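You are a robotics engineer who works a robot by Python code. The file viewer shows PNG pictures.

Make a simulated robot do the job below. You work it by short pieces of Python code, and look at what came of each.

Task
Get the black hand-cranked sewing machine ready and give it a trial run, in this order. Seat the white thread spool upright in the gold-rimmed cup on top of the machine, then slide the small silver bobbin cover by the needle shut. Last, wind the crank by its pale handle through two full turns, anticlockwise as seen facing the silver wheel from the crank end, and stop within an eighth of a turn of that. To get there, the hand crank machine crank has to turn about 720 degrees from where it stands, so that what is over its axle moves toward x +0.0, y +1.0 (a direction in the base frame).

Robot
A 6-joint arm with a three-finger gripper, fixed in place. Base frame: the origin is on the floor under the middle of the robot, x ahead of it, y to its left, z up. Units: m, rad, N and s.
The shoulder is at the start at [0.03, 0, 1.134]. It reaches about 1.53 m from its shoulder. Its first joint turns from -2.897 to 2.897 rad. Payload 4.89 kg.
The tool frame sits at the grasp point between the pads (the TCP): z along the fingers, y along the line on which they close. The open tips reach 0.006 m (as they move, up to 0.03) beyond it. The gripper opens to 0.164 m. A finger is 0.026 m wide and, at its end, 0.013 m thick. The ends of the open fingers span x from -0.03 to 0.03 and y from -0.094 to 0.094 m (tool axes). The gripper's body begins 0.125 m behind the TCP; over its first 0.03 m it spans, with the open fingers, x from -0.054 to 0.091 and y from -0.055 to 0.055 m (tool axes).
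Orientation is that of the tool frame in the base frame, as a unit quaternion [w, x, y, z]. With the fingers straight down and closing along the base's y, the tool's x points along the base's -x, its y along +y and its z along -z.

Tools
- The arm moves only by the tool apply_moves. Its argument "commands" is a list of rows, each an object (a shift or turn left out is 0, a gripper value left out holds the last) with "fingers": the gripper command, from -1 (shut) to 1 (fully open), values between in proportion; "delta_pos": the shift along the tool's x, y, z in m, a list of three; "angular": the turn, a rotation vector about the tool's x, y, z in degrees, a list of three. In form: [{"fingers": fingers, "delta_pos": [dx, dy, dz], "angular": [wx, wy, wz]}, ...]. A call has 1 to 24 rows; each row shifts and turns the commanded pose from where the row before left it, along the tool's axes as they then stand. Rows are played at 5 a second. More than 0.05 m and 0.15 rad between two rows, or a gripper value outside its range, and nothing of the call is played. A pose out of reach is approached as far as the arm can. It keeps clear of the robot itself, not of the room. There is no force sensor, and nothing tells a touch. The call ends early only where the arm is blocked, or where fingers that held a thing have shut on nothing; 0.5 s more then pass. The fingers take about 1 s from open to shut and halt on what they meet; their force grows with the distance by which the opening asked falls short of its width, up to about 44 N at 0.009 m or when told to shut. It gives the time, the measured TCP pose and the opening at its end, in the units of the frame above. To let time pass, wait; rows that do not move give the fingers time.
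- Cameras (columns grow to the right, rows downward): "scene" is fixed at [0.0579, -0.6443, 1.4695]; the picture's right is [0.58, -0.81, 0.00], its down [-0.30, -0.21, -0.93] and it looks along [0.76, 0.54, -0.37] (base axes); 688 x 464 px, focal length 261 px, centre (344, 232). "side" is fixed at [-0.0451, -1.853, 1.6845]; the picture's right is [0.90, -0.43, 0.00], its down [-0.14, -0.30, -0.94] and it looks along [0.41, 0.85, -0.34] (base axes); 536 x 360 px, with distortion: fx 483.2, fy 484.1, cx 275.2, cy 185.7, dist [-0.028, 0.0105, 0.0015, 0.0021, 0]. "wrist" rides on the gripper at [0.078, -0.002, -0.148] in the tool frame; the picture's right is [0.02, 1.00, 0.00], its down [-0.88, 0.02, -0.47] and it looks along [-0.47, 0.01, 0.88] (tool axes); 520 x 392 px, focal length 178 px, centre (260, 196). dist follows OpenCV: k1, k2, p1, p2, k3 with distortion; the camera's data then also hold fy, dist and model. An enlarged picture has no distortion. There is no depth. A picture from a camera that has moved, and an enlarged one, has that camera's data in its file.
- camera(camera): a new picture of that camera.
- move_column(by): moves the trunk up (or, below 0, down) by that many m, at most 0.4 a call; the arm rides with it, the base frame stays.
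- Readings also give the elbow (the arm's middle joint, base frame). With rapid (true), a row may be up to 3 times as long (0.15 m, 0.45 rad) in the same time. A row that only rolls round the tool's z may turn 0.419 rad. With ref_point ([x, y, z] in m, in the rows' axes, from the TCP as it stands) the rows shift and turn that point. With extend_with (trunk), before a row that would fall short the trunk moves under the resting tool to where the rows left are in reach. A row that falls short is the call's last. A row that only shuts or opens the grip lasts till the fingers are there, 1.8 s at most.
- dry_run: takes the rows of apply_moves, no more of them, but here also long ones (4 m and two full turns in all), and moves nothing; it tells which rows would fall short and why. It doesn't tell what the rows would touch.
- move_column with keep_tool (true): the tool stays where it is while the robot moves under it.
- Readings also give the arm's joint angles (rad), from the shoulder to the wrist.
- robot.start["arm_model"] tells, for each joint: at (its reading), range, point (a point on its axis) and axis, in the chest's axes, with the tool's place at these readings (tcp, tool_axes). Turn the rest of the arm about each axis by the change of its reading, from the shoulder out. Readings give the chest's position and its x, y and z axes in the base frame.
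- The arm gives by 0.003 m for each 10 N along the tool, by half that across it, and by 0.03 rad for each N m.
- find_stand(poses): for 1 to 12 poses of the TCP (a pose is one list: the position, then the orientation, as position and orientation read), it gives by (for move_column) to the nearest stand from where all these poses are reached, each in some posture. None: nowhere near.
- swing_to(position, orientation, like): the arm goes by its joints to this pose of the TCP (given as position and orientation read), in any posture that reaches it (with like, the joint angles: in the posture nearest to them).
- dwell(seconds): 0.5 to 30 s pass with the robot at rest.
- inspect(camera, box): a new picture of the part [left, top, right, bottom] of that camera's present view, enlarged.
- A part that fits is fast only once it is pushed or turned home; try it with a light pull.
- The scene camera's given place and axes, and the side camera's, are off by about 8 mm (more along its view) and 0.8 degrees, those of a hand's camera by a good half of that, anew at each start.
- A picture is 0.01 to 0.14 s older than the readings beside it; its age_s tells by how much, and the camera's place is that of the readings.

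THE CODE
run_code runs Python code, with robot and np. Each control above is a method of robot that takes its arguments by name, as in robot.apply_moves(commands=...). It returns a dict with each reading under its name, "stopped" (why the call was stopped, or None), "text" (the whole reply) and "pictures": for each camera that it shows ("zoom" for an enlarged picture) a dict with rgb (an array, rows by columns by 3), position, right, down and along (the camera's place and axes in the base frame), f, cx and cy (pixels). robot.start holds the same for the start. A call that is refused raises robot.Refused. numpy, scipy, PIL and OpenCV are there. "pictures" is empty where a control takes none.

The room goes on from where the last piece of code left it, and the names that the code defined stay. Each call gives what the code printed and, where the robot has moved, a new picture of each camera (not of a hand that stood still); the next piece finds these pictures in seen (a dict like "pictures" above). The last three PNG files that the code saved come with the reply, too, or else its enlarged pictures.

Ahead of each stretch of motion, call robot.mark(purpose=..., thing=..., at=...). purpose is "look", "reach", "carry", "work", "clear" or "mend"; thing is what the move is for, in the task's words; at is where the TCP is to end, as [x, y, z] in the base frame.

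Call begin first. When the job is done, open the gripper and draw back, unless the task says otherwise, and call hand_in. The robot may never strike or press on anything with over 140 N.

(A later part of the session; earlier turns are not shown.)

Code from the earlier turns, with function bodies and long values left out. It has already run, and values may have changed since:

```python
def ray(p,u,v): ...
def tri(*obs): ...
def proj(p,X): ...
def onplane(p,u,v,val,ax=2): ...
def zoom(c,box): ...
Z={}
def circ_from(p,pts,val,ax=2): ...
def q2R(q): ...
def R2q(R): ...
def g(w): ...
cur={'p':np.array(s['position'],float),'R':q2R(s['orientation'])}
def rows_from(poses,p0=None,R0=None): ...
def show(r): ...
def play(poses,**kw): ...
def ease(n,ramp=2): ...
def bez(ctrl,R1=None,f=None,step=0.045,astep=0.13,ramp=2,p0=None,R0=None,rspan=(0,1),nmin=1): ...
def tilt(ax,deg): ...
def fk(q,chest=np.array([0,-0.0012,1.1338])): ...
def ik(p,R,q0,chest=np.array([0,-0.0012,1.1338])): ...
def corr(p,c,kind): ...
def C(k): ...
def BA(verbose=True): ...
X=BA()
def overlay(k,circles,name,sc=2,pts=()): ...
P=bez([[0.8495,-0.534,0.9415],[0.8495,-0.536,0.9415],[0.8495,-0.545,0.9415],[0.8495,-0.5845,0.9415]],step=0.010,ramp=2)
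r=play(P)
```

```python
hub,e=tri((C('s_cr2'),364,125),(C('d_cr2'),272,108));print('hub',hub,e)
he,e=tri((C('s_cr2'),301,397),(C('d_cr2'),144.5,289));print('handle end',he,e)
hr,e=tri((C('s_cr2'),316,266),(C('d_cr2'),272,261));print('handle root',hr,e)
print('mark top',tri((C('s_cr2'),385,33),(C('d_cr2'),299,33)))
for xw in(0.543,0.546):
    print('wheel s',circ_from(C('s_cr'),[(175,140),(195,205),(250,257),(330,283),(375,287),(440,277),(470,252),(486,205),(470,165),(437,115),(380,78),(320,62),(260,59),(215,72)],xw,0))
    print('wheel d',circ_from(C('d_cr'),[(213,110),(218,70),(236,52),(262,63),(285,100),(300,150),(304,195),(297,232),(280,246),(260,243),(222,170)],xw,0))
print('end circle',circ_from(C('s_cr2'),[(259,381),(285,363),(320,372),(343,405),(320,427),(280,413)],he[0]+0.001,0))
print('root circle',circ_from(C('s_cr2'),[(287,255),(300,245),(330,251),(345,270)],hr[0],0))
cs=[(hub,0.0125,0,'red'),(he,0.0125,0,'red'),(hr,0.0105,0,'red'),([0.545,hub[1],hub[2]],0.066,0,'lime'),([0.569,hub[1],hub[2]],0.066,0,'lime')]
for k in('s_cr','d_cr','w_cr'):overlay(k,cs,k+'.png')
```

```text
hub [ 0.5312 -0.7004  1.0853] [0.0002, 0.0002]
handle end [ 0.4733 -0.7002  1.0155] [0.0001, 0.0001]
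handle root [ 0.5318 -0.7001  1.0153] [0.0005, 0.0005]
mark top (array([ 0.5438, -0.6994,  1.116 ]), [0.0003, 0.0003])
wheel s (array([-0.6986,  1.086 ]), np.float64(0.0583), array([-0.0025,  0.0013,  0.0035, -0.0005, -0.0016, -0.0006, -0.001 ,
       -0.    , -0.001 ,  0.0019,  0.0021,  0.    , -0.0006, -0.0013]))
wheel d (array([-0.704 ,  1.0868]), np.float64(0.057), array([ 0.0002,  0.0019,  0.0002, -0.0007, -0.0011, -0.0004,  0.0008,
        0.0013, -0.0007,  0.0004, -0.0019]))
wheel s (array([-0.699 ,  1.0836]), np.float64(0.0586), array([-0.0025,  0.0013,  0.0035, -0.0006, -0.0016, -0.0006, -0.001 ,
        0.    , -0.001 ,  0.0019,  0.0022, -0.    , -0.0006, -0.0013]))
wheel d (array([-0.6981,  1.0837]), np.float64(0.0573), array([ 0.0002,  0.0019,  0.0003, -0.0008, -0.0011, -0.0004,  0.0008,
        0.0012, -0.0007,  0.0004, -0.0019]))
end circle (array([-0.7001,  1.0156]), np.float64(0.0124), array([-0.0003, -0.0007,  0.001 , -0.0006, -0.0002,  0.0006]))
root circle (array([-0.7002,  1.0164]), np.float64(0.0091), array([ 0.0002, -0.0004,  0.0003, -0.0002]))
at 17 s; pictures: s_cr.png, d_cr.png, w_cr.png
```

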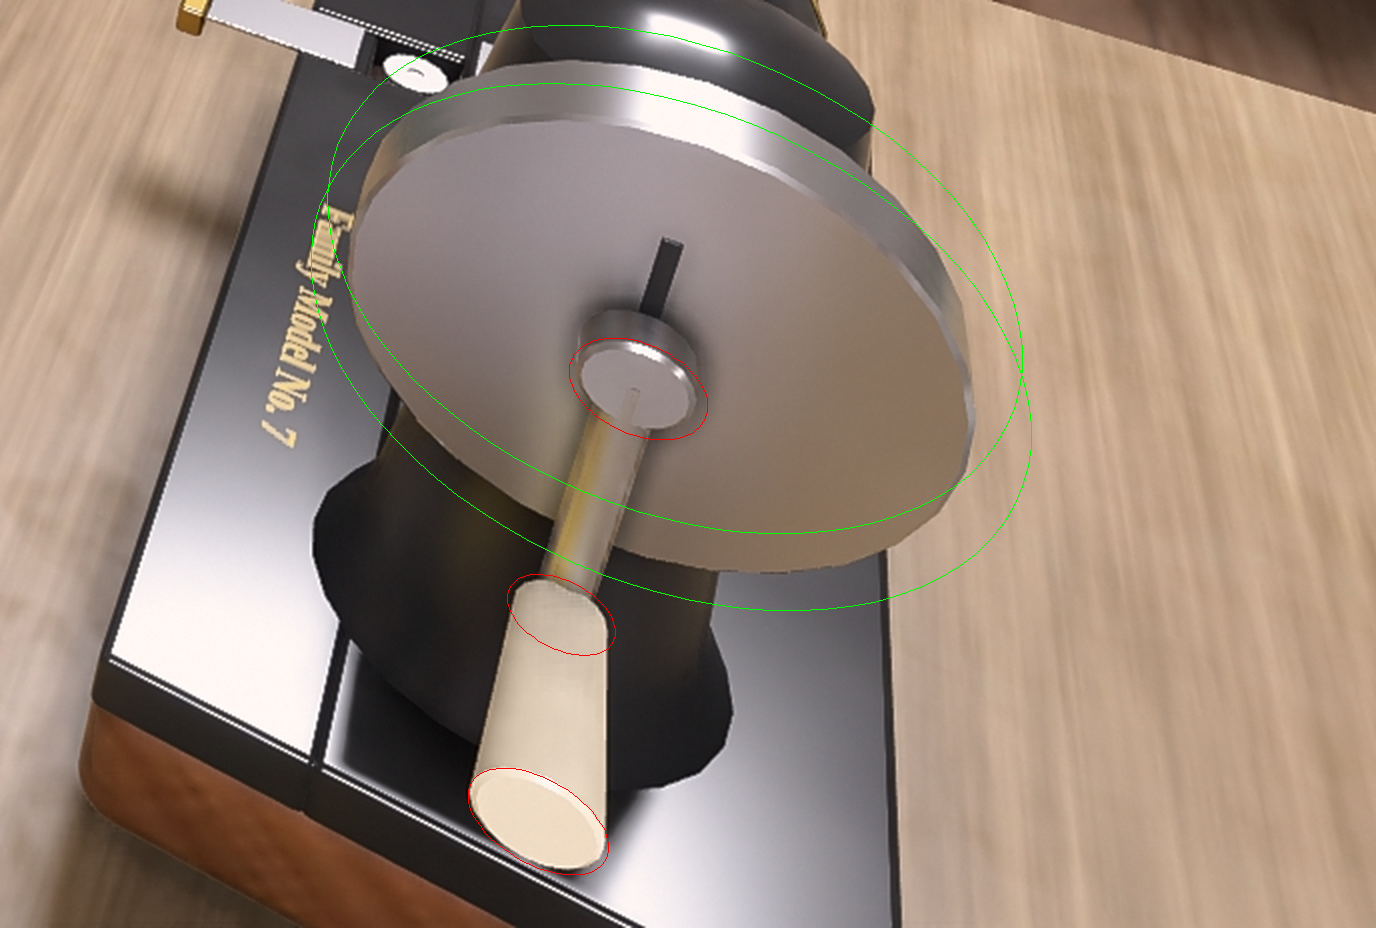

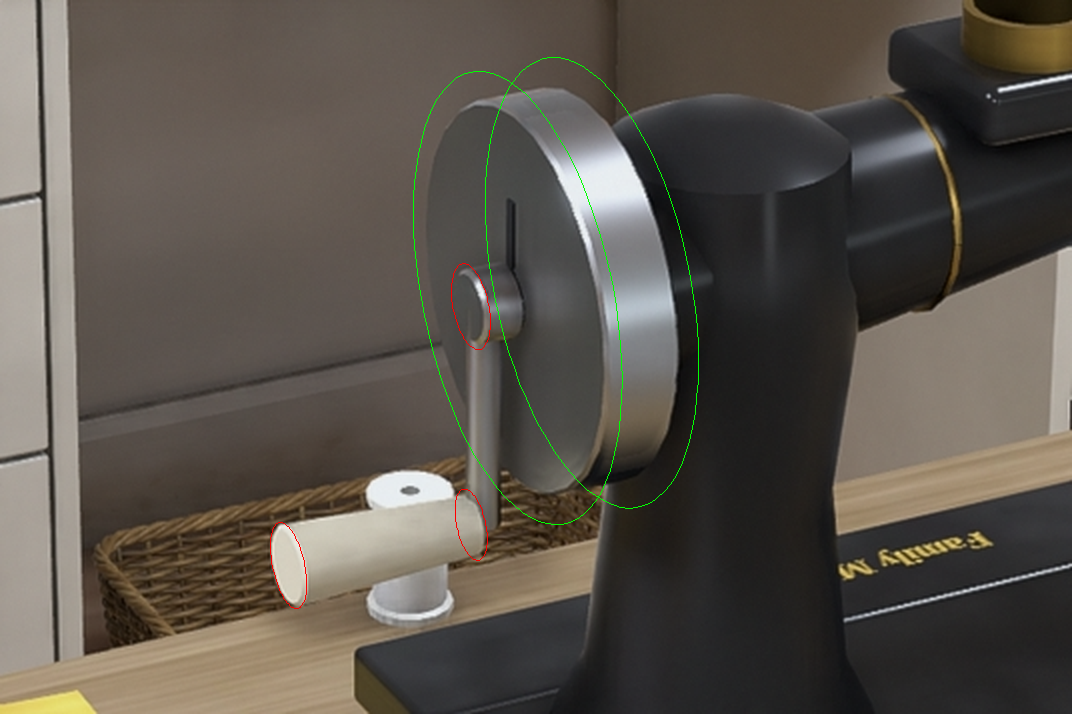

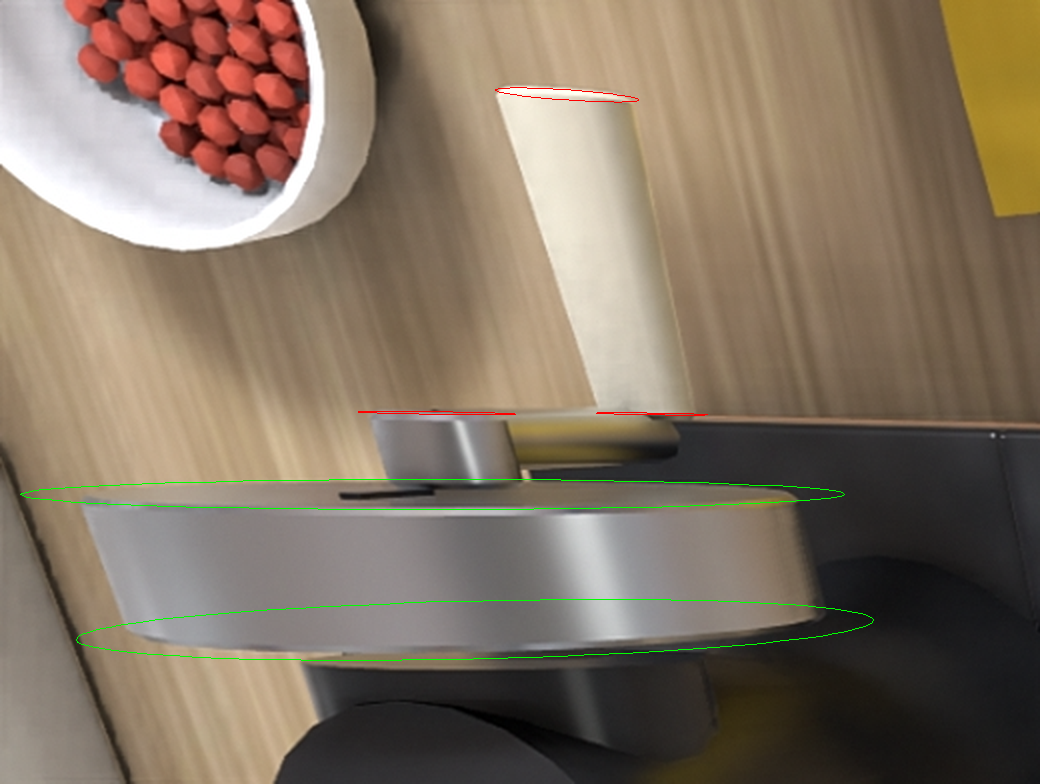

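```python
YC,ZC,RC=-0.7002,1.0854,0.070
Rk=tilt([0,1,0],-15);zt=Rk.apply([0,0,1])
def crankp(th): return np.array([0.4885,YC-RC*np.sin(th),ZC-RC*np.cos(th)])-0.003*zt
G=crankp(0);print(G)
def boxpts(lo,hi,st=0.008):
    return np.array(np.meshgrid(*[np.linspace(a,b,max(2,int((b-a)/st)+2)) for a,b in zip(lo,hi)])).reshape(3,-1).T
def hand(w):
    h=w/2
    return np.vstack([boxpts([-0.03,h,-0.02],[0.03,h+0.013,0.03]),boxpts([-0.013,-h-0.013,-0.02],[0.013,-h,0.03]),boxpts([-0.033,h,-0.125],[0.033,max(h+0.027,0.05),-0.02]),boxpts([-0.016,-max(h+0.027,0.05),-0.125],[0.016,-h,-0.02]),boxpts([-0.06,-0.06,-0.33],[0.06,0.06,-0.125],0.015),boxpts([0.05,-0.025,-0.19],[0.11,0.025,-0.125],0.015)])
def dbox(P,lo,hi): return np.linalg.norm(np.maximum(0,np.maximum(np.array(lo)-P,P-np.array(hi))),axis=1).min()
def dcyl(P,x0,x1,y,z,r): return np.hypot(np.maximum(0,np.maximum(x0-P[:,0],P[:,0]-x1)),np.maximum(0,np.hypot(P[:,1]-y,P[:,2]-z)-r)).min()
def clear(p,R,f):
    Pn=R.apply(hand((f+1)/2*0.164))+p
    D={'bed':dbox(Pn,[0.53,-0.83,0.86],[0.925,-0.61,0.931]),'wheel':dcyl(Pn,0.543,0.57,YC,ZC,0.059),'hub':dbox(Pn,[0.531,YC-0.012,1.01],[0.545,YC+0.012,1.098]),'handle':dcyl(Pn,0.473,0.531,YC,ZC-RC,0.0122),'arm':dbox(Pn,[0.57,-0.745,0.93],[0.88,-0.65,1.145]),'spool':dbox(Pn,[0.69,-0.73,1.13],[0.74,-0.68,1.183]),'white':dbox(Pn,[-0.1,-0.78,0.86],[0.31,-0.58,1.15])}
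    k=min(D,key=D.get);return k,round(D[k],3)
Pk=bez([[0.85,-0.48,0.96],[0.62,-0.43,1.06],[0.40,-0.47,1.14],[0.44,-0.70,1.18],G-0.11*zt,G],R1=Rk,f=lambda a:g(0.06*np.clip((a-0.1)/0.4,0,1)),step=0.04,ramp=4,rspan=(0.08,0.8))
print(len(Pk))
for p in Pk:print(p[0].round(3),clear(*p))
print(robot.dry_run(commands=rows_from(Pk))['text'])
print(robot.dry_run(commands=rows_from(Pk[3::4]+[(crankp(t),Rk,None) for t in np.linspace(0,2*np.pi,13)]))['text'])
```

```text
[ 0.48772354 -0.7002      1.01829778]
22
[ 0.849 -0.577  0.943] ('bed', np.float64(0.008))
[ 0.845 -0.563  0.947] ('bed', np.float64(0.023))
[ 0.834 -0.545  0.955] ('bed', np.float64(0.041))
[ 0.814 -0.526  0.966] ('bed', np.float64(0.061))
[ 0.783 -0.509  0.982] ('bed', np.float64(0.078))
[ 0.751 -0.498  0.998] ('bed', np.float64(0.092))
[ 0.717 -0.492  1.014] ('bed', np.float64(0.104))
[ 0.682 -0.489  1.03 ] ('bed', np.float64(0.113))
[ 0.648 -0.491  1.046] ('arm', np.float64(0.115))
[ 0.614 -0.496  1.061] ('wheel', np.float64(0.1))
[ 0.581 -0.506  1.077] ('wheel', np.float64(0.084))
[ 0.549 -0.521  1.092] ('wheel', np.float64(0.072))
[ 0.52  -0.54   1.106] ('wheel', np.float64(0.055))
[ 0.494 -0.565  1.118] ('wheel', np.float64(0.044))
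[ 0.474 -0.596  1.126] ('wheel', np.float64(0.05))
[ 0.461 -0.631  1.128] ('hub', np.float64(0.052))
[ 0.458 -0.667  1.117] ('wheel', np.float64(0.048))
[ 0.467 -0.691  1.09 ] ('handle', np.float64(0.037))
[ 0.475 -0.698  1.062] ('handle', np.float64(0.02))
[ 0.482 -0.7    1.04 ] ('handle', np.float64(0.018))
[ 0.486 -0.7    1.026] ('handle', np.float64(0.018))
[ 0.488 -0.7    1.018] ('handle', np.float64(0.018))
every row is in reach
every row is in reach
at 17 s; pictures: scene, wrist, side
```

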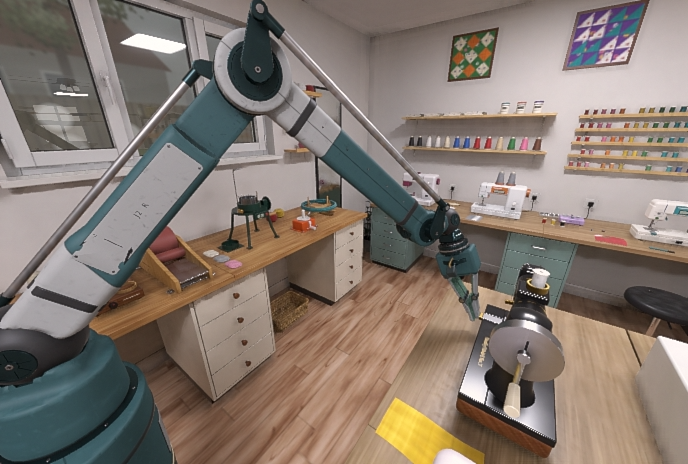

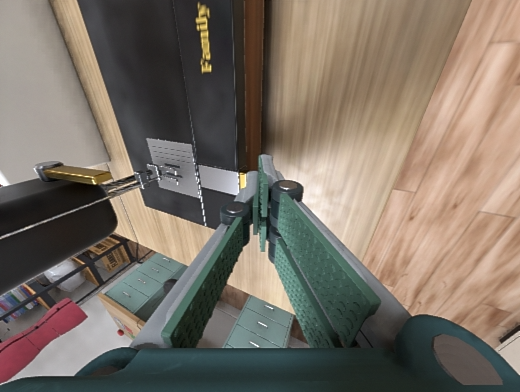

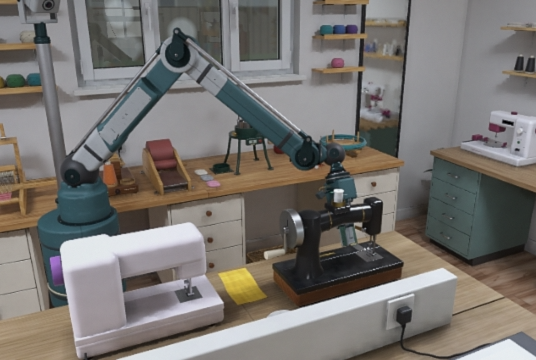

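```python
robot.mark(purpose='reach',thing='pale crank handle',at=[float(a) for a in G])
r=play(Pk);r8=r
Z['w8']=zoom('wrist',[190,130,330,290])
Z['s8']=zoom('scene',[470,340,570,445])
Z['d8']=zoom('side',[245,210,315,275])
```

```text
{'stopped': None, 'time': 21.4, 'position': [0.4886, -0.7007, 1.0186], 'orientation': [0.131, 0.0, 0.991, 0.0], 'grip_width': 0.06, 'joint angles': [1.072, 0.489, 0.0, 2.271, 0.23, 1.447, -1.086], 'elbow': [0.165, -0.2434, 1.6559], "joints allow a turn about the tool's z of": [4.014, -1.92], 'trunk travel left (down, up)': [-0.181, 0.209], 'chest position': [-0.0001, -0.0012, 1.1338]}
pos err [ 0.0009 -0.0005  0.0003] rot err deg [ 0.   -0.06 -0.  ]
at 21 s; pictures: scene, wrist, side, 086_zoom.png, 087_zoom.png, 088_zoom.png
```

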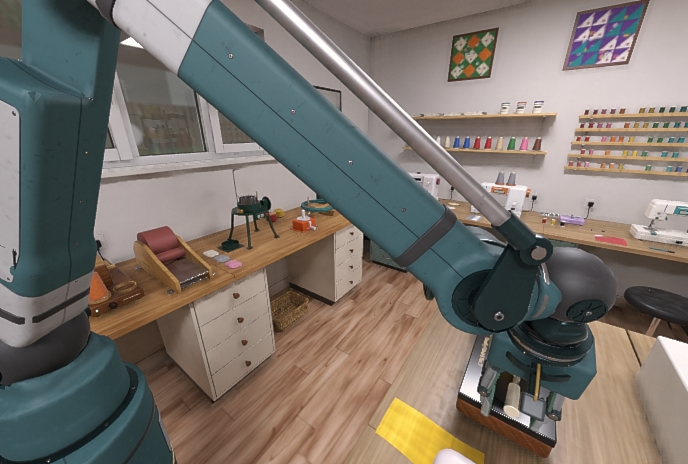

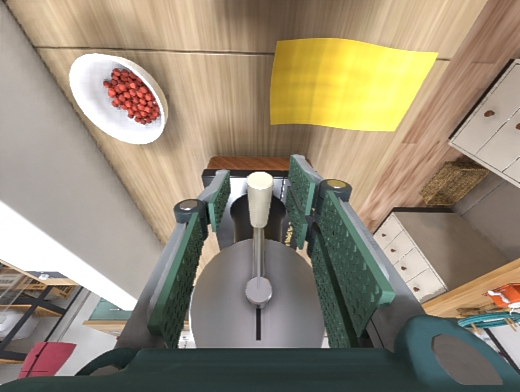

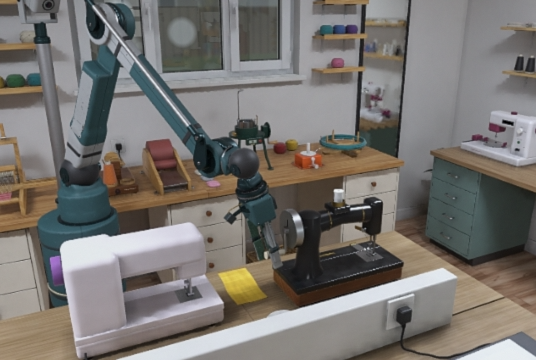

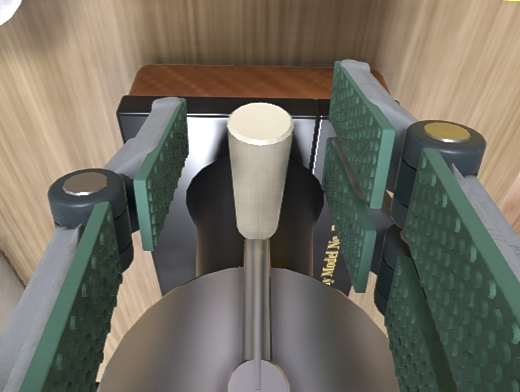

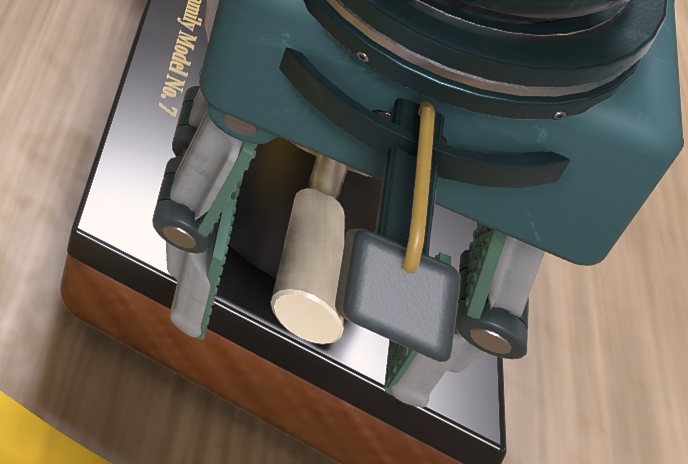

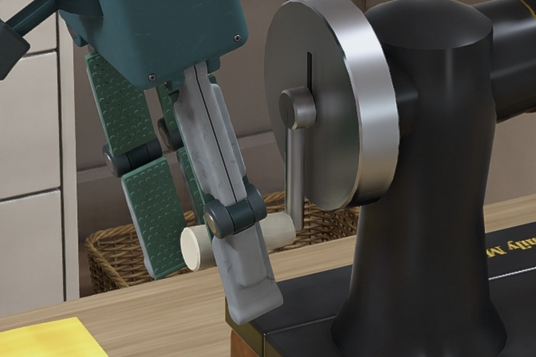

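```python
print(proj(C('w8'),he),proj(C('w8'),hub))
r=play([(cur['p'],cur['R'],g(0.018))]);r9=r
Z['w9']=zoom('wrist',[220,150,300,235])
assert 0.017<r['grip_width']<0.027
def wind(a0,a1,n):
    return [(crankp(np.radians(a0+(a1-a0)*e)),Rk,None) for e in ease(n,2)]
robot.mark(purpose='work',thing='pale crank handle',at=[float(a) for a in crankp(np.radians(120))])
r=play(wind(0,120,11));r10=r
Z['w10']=zoom('wrist',[220,150,300,235])
Z['d10']=zoom('side',[245,190,325,265])
```

```text
[257.55603384 121.7504279 ] [253.20420194 390.57906926]
{'stopped': None, 'time': 22.5, 'position': [0.4886, -0.7008, 1.0185], 'orientation': [0.131, 0.0, 0.991, 0.0], 'grip_width': 0.0226, 'joint angles': [1.072, 0.49, 0.0, 2.269, 0.23, 1.447, -1.086], 'elbow': [0.165, -0.2434, 1.6559], "joints allow a turn about the tool's z of": [4.014, -1.92], 'trunk travel left (down, up)': [-0.181, 0.209], 'chest position': [-0.0001, -0.0012, 1.1338]}
pos err [ 0.0009 -0.0006  0.0002] rot err deg [ 0.   -0.06 -0.  ]
{'stopped': None, 'time': 25.1, 'position': [0.4887, -0.7637, 1.1228], 'orientation': [0.133, 0.0, 0.991, -0.007], 'grip_width': 0.0226, 'joint angles': [1.107, 0.464, 0.0, 2.054, 0.232, 1.442, -1.122], 'elbow': [0.15, -0.2384, 1.6615], "joints allow a turn about the tool's z of": [4.014, -1.745], 'trunk travel left (down, up)': [-0.181, 0.209], 'chest position': [0.0, -0.0016, 1.1338]}
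pos err [ 0.001  -0.0029 -0.0005] rot err deg [-0.8  -0.29 -0.1 ]
at 25 s; pictures: scene, wrist, side, 091_zoom.png, 093_zoom.png, 094_zoom.png
```

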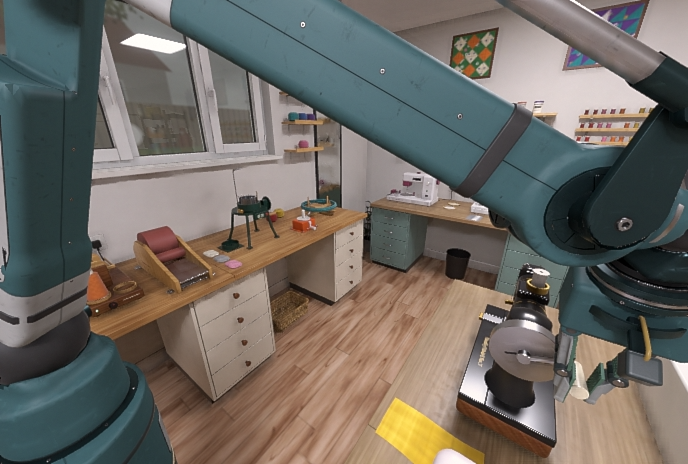

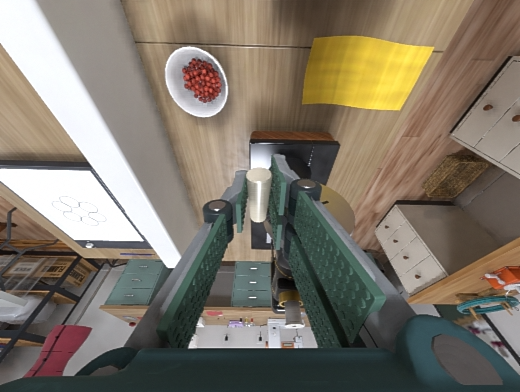

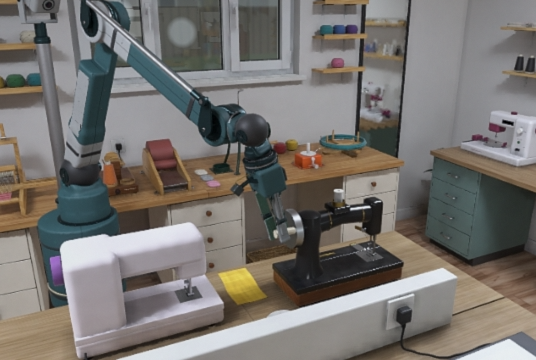

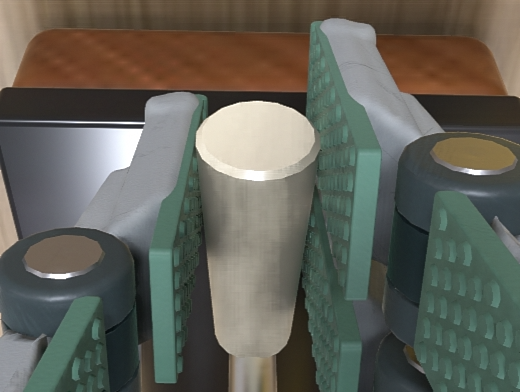

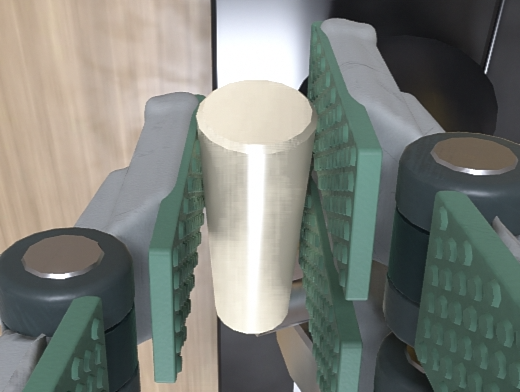

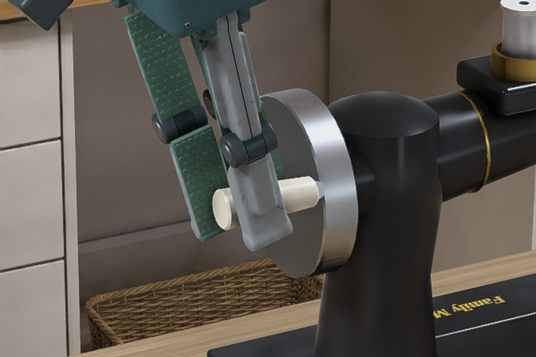

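```python
def ang(p): return round(float(np.degrees(np.arctan2(YC-p[1],ZC-p[2]))%360),1),round(float(np.hypot(YC-p[1],ZC-p[2])),4)
h,e=tri((C('w10'),257,113),(C('d10'),222,209));print(h,e,ang(h))
print('in tool',q2R(r10['orientation']).inv().apply(h-r10['position']), q2R(r9['orientation']).inv().apply(he-r9['position']))
print(onplane(C('w9'),259,137,0.4733,0),onplane(C('w10'),257,113,0.4733,0))
Z['s10']=zoom('scene',[470,312,590,425])
Z['d10b']=zoom('side',[255,185,415,305])
Z['w10b']=zoom('wrist',[240,162,280,192])
```

```text
[ 0.4731 -0.7651  1.1123] [0.0004, 0.0004] (112.5, 0.0703)
in tool [ 0.01781897 -0.00128321  0.00603386] [ 0.01555399  0.0006     -0.00107858]
[ 0.4733 -0.6996  1.0154] [ 0.4733 -0.765   1.1112]
at 25 s; pictures: 096_zoom.png, 097_zoom.png, 098_zoom.png
```

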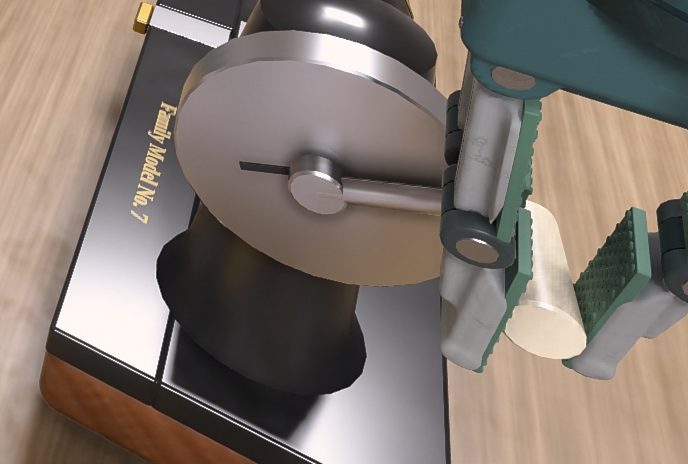

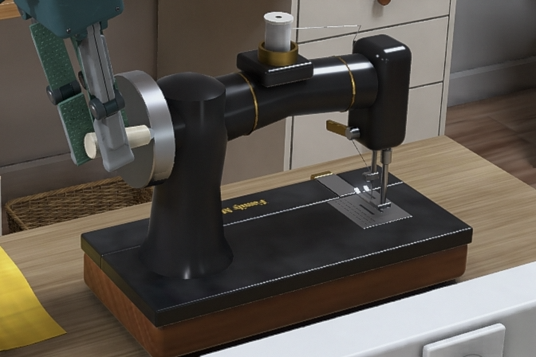

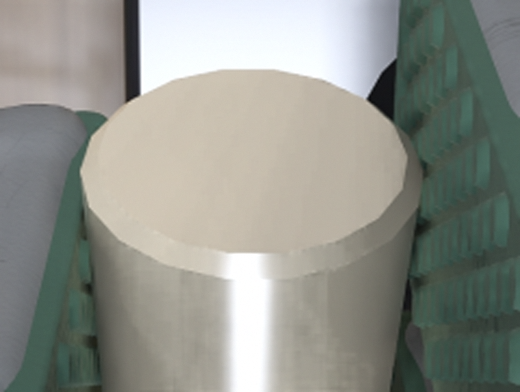

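```python
robot.mark(purpose='work',thing='pale crank handle',at=[float(a) for a in crankp(np.radians(315))])
r=play(wind(120,315,15));r11=r
Z['w11']=zoom('wrist',[220,150,300,235])
Z['d11']=zoom('side',[245,190,325,265])
```

```text
{'stopped': None, 'time': 28.5, 'position': [0.4877, -0.6461, 1.0349], 'orientation': [0.133, 0.003, 0.991, -0.002], 'grip_width': 0.022, 'joint angles': [1.04, 0.405, 0.0, 2.281, 0.23, 1.431, -1.047], 'elbow': [0.1501, -0.2005, 1.6808], "joints allow a turn about the tool's z of": [4.014, -1.92], 'trunk travel left (down, up)': [-0.181, 0.209], 'chest position': [0.0002, -0.0007, 1.1337]}
pos err [-0.      0.0046 -0.0039] rot err deg [-0.18 -0.29 -0.37]
at 29 s; pictures: scene, wrist, side, 100_zoom.png, 101_zoom.png
```

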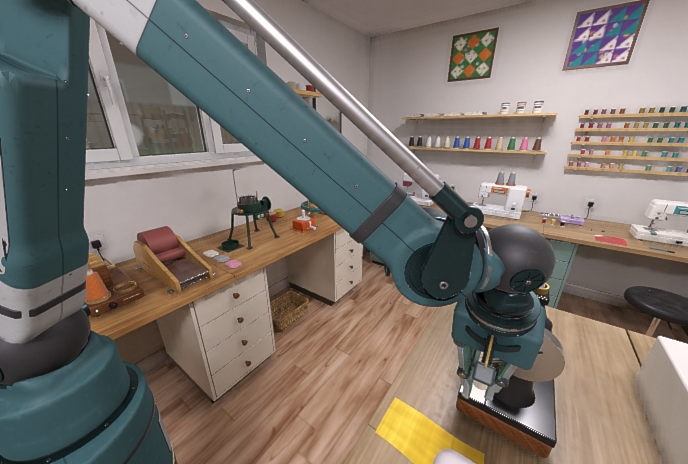

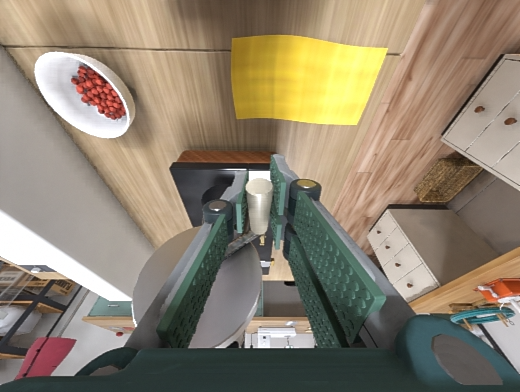

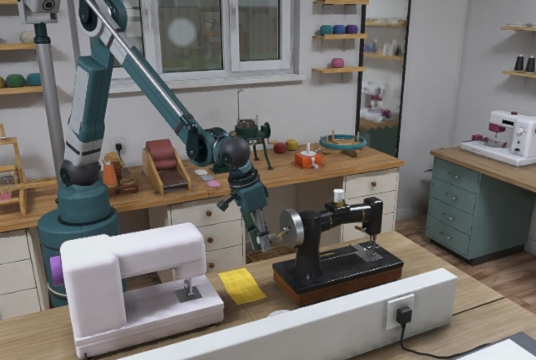

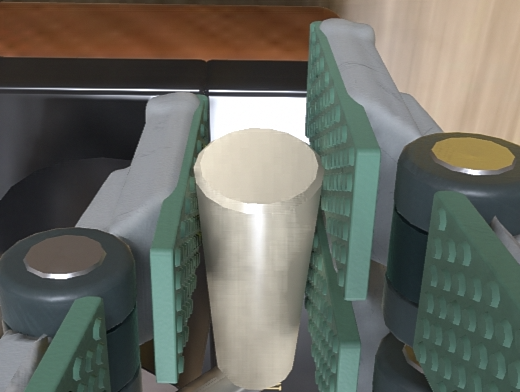

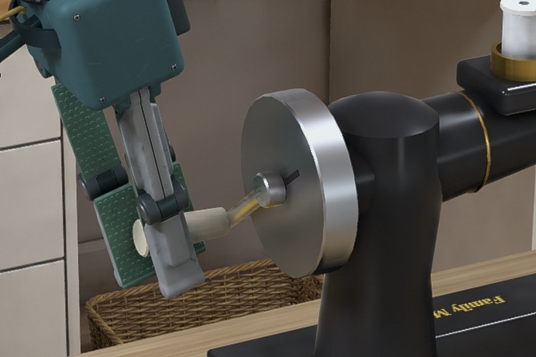

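```python
h,e=tri((C('w11'),259,167),(C('d11'),141,238));print(h,e,ang(h))
assert 295<ang(h)[0]<325
robot.mark(purpose='work',thing='pale crank handle',at=[float(a) for a in crankp(np.radians(722))])
r=play(wind(315,722,24));r12=r
Z['w12']=zoom('wrist',[190,150,330,350])
Z['d12']=zoom('side',[245,190,325,265])
```

```text
[ 0.474  -0.6448  1.0404] [0.0004, 0.0004] (309.1, 0.0714)
{'stopped': None, 'time': 33.7, 'position': [0.487, -0.7001, 1.0185], 'orientation': [0.132, 0.002, 0.991, -0.003], 'grip_width': 0.0224, 'joint angles': [1.072, 0.489, 0.0, 2.272, 0.23, 1.438, -1.084], 'elbow': [0.163, -0.2451, 1.6569], "joints allow a turn about the tool's z of": [4.014, -1.92], 'trunk travel left (down, up)': [-0.181, 0.209], 'chest position': [-0.0001, -0.001, 1.1338]}
pos err [-0.0007  0.0025  0.0002] rot err deg [-0.31 -0.17 -0.27]
at 34 s; pictures: scene, wrist, side, 104_zoom.png, 105_zoom.png
```

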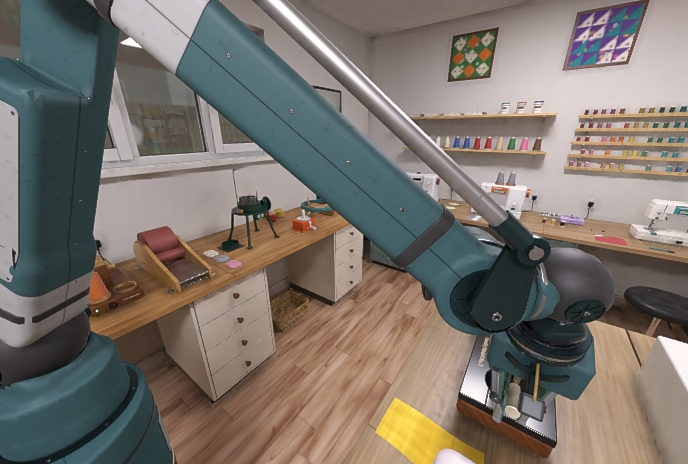

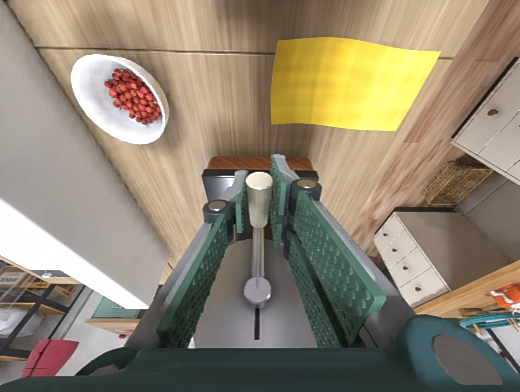

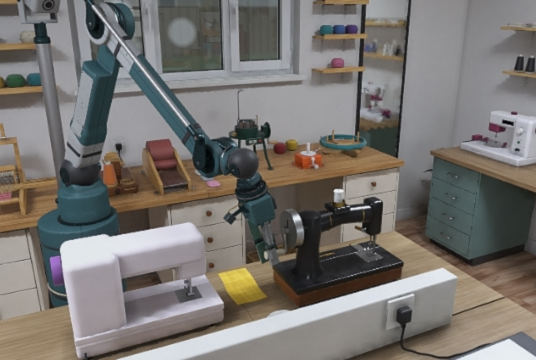

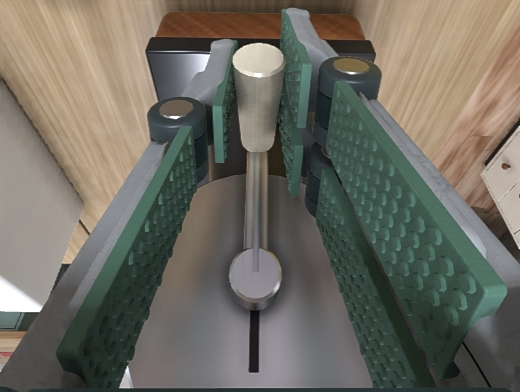

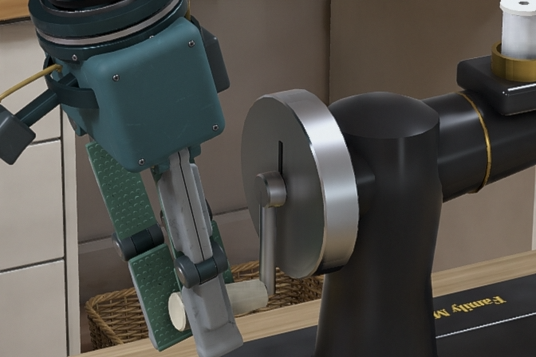

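```python
E=np.array([0.43,-0.60,1.24])
robot.mark(purpose='clear',thing='pale crank handle',at=[float(a) for a in E])
r=play([(cur['p'],cur['R'],g(0.065))])
assert r['grip_width']>0.05
P=bez([cur['p']-0.12*zt,cur['p']-0.19*zt,E],f=lambda a:g(0.065+0.099*np.clip((a-0.2)/0.5,0,1)),step=0.04,ramp=2)
print([clear(*p) for p in P])
r=play(P)
Z['d13']=zoom('side',[255,175,405,290])
Z['w13']=zoom('wrist',[130,130,330,290])
Z['d13b']=zoom('side',[335,225,395,265])
```

```text
{'stopped': None, 'time': 34.6, 'position': [0.4881, -0.7029, 1.0206], 'orientation': [0.129, 0.002, 0.992, -0.003], 'grip_width': 0.0647, 'joint angles': [1.072, 0.489, 0.0, 2.267, 0.227, 1.443, -1.084], 'elbow': [0.163, -0.2451, 1.6569], "joints allow a turn about the tool's z of": [4.014, -1.92], 'trunk travel left (down, up)': [-0.181, 0.209], 'chest position': [-0.0001, -0.0012, 1.1338]}
pos err [ 0.0004 -0.0003  0.0023] rot err deg [-0.31  0.18 -0.27]
[('handle', np.float64(0.018)), ('handle', np.float64(0.019)), ('hub', np.float64(0.039)), ('wheel', np.float64(0.049)), ('wheel', np.float64(0.073)), ('wheel', np.float64(0.093)), ('wheel', np.float64(0.104)), ('wheel', np.float64(0.112)), ('wheel', np.float64(0.116))]
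{'stopped': None, 'time': 36.9, 'position': [0.4291, -0.6004, 1.2394], 'orientation': [0.129, 0.001, 0.992, -0.002], 'grip_width': 0.1636, 'joint angles': [1.077, 0.119, 0.0, 1.937, 0.23, 1.447, -1.091], 'elbow': [0.0626, -0.0601, 1.7216], "joints allow a turn about the tool's z of": [4.014, -1.92], 'trunk travel left (down, up)': [-0.181, 0.209], 'chest position': [0.0, -0.0013, 1.1338]}
pos err [-0.0009 -0.0004 -0.0006] rot err deg [-0.21  0.18 -0.14]
at 37 s; pictures: scene, wrist, side, 109_zoom.png, 110_zoom.png, 111_zoom.png
```

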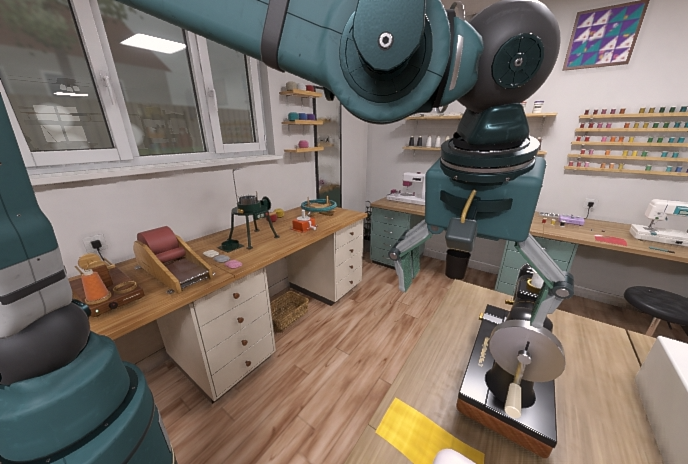

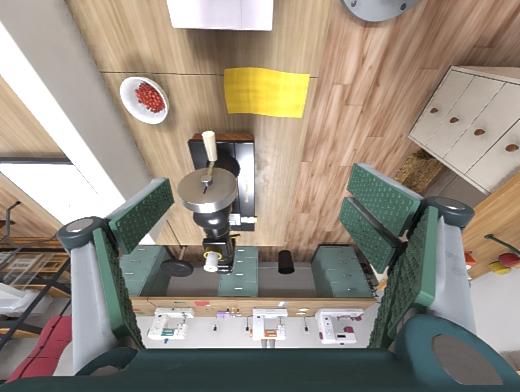

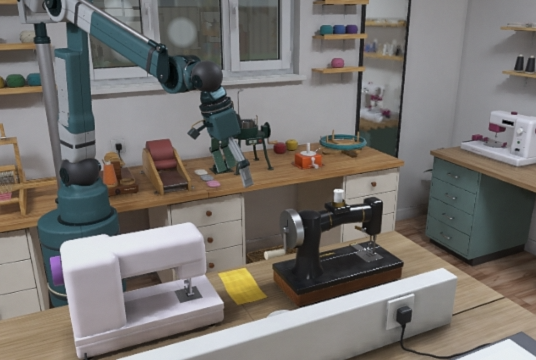

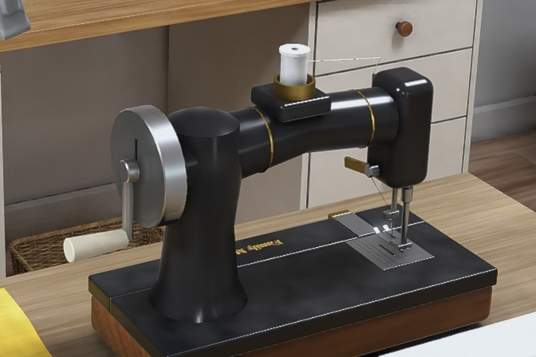

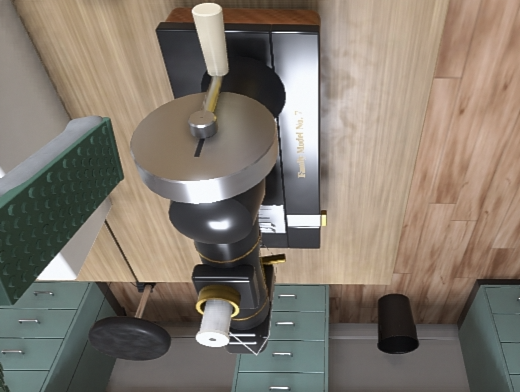

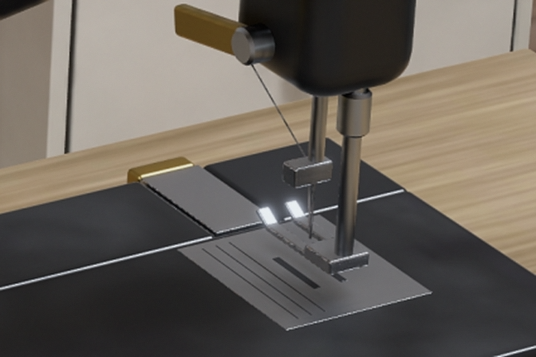

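```python
h,e=tri((C('w13'),207,10),(C('d13'),69,250));print('handle',h,e,ang(h))
print('spool top',tri((C('w13'),212,339),(C('d13'),294,48)),'cup',X['cup_top'].round(4))
```

```text
handle [ 0.4732 -0.7011  1.0156] [0.0006, 0.0006] (0.7, 0.0698)
spool top (array([ 0.7125, -0.7037,  1.1796]), [0.0011, 0.0011]) cup [ 0.7144 -0.7049  1.149 ]
at 37 s; pictures: none, as the robot has not moved
```

Request:
hand_in()

```text
Handed in.
```

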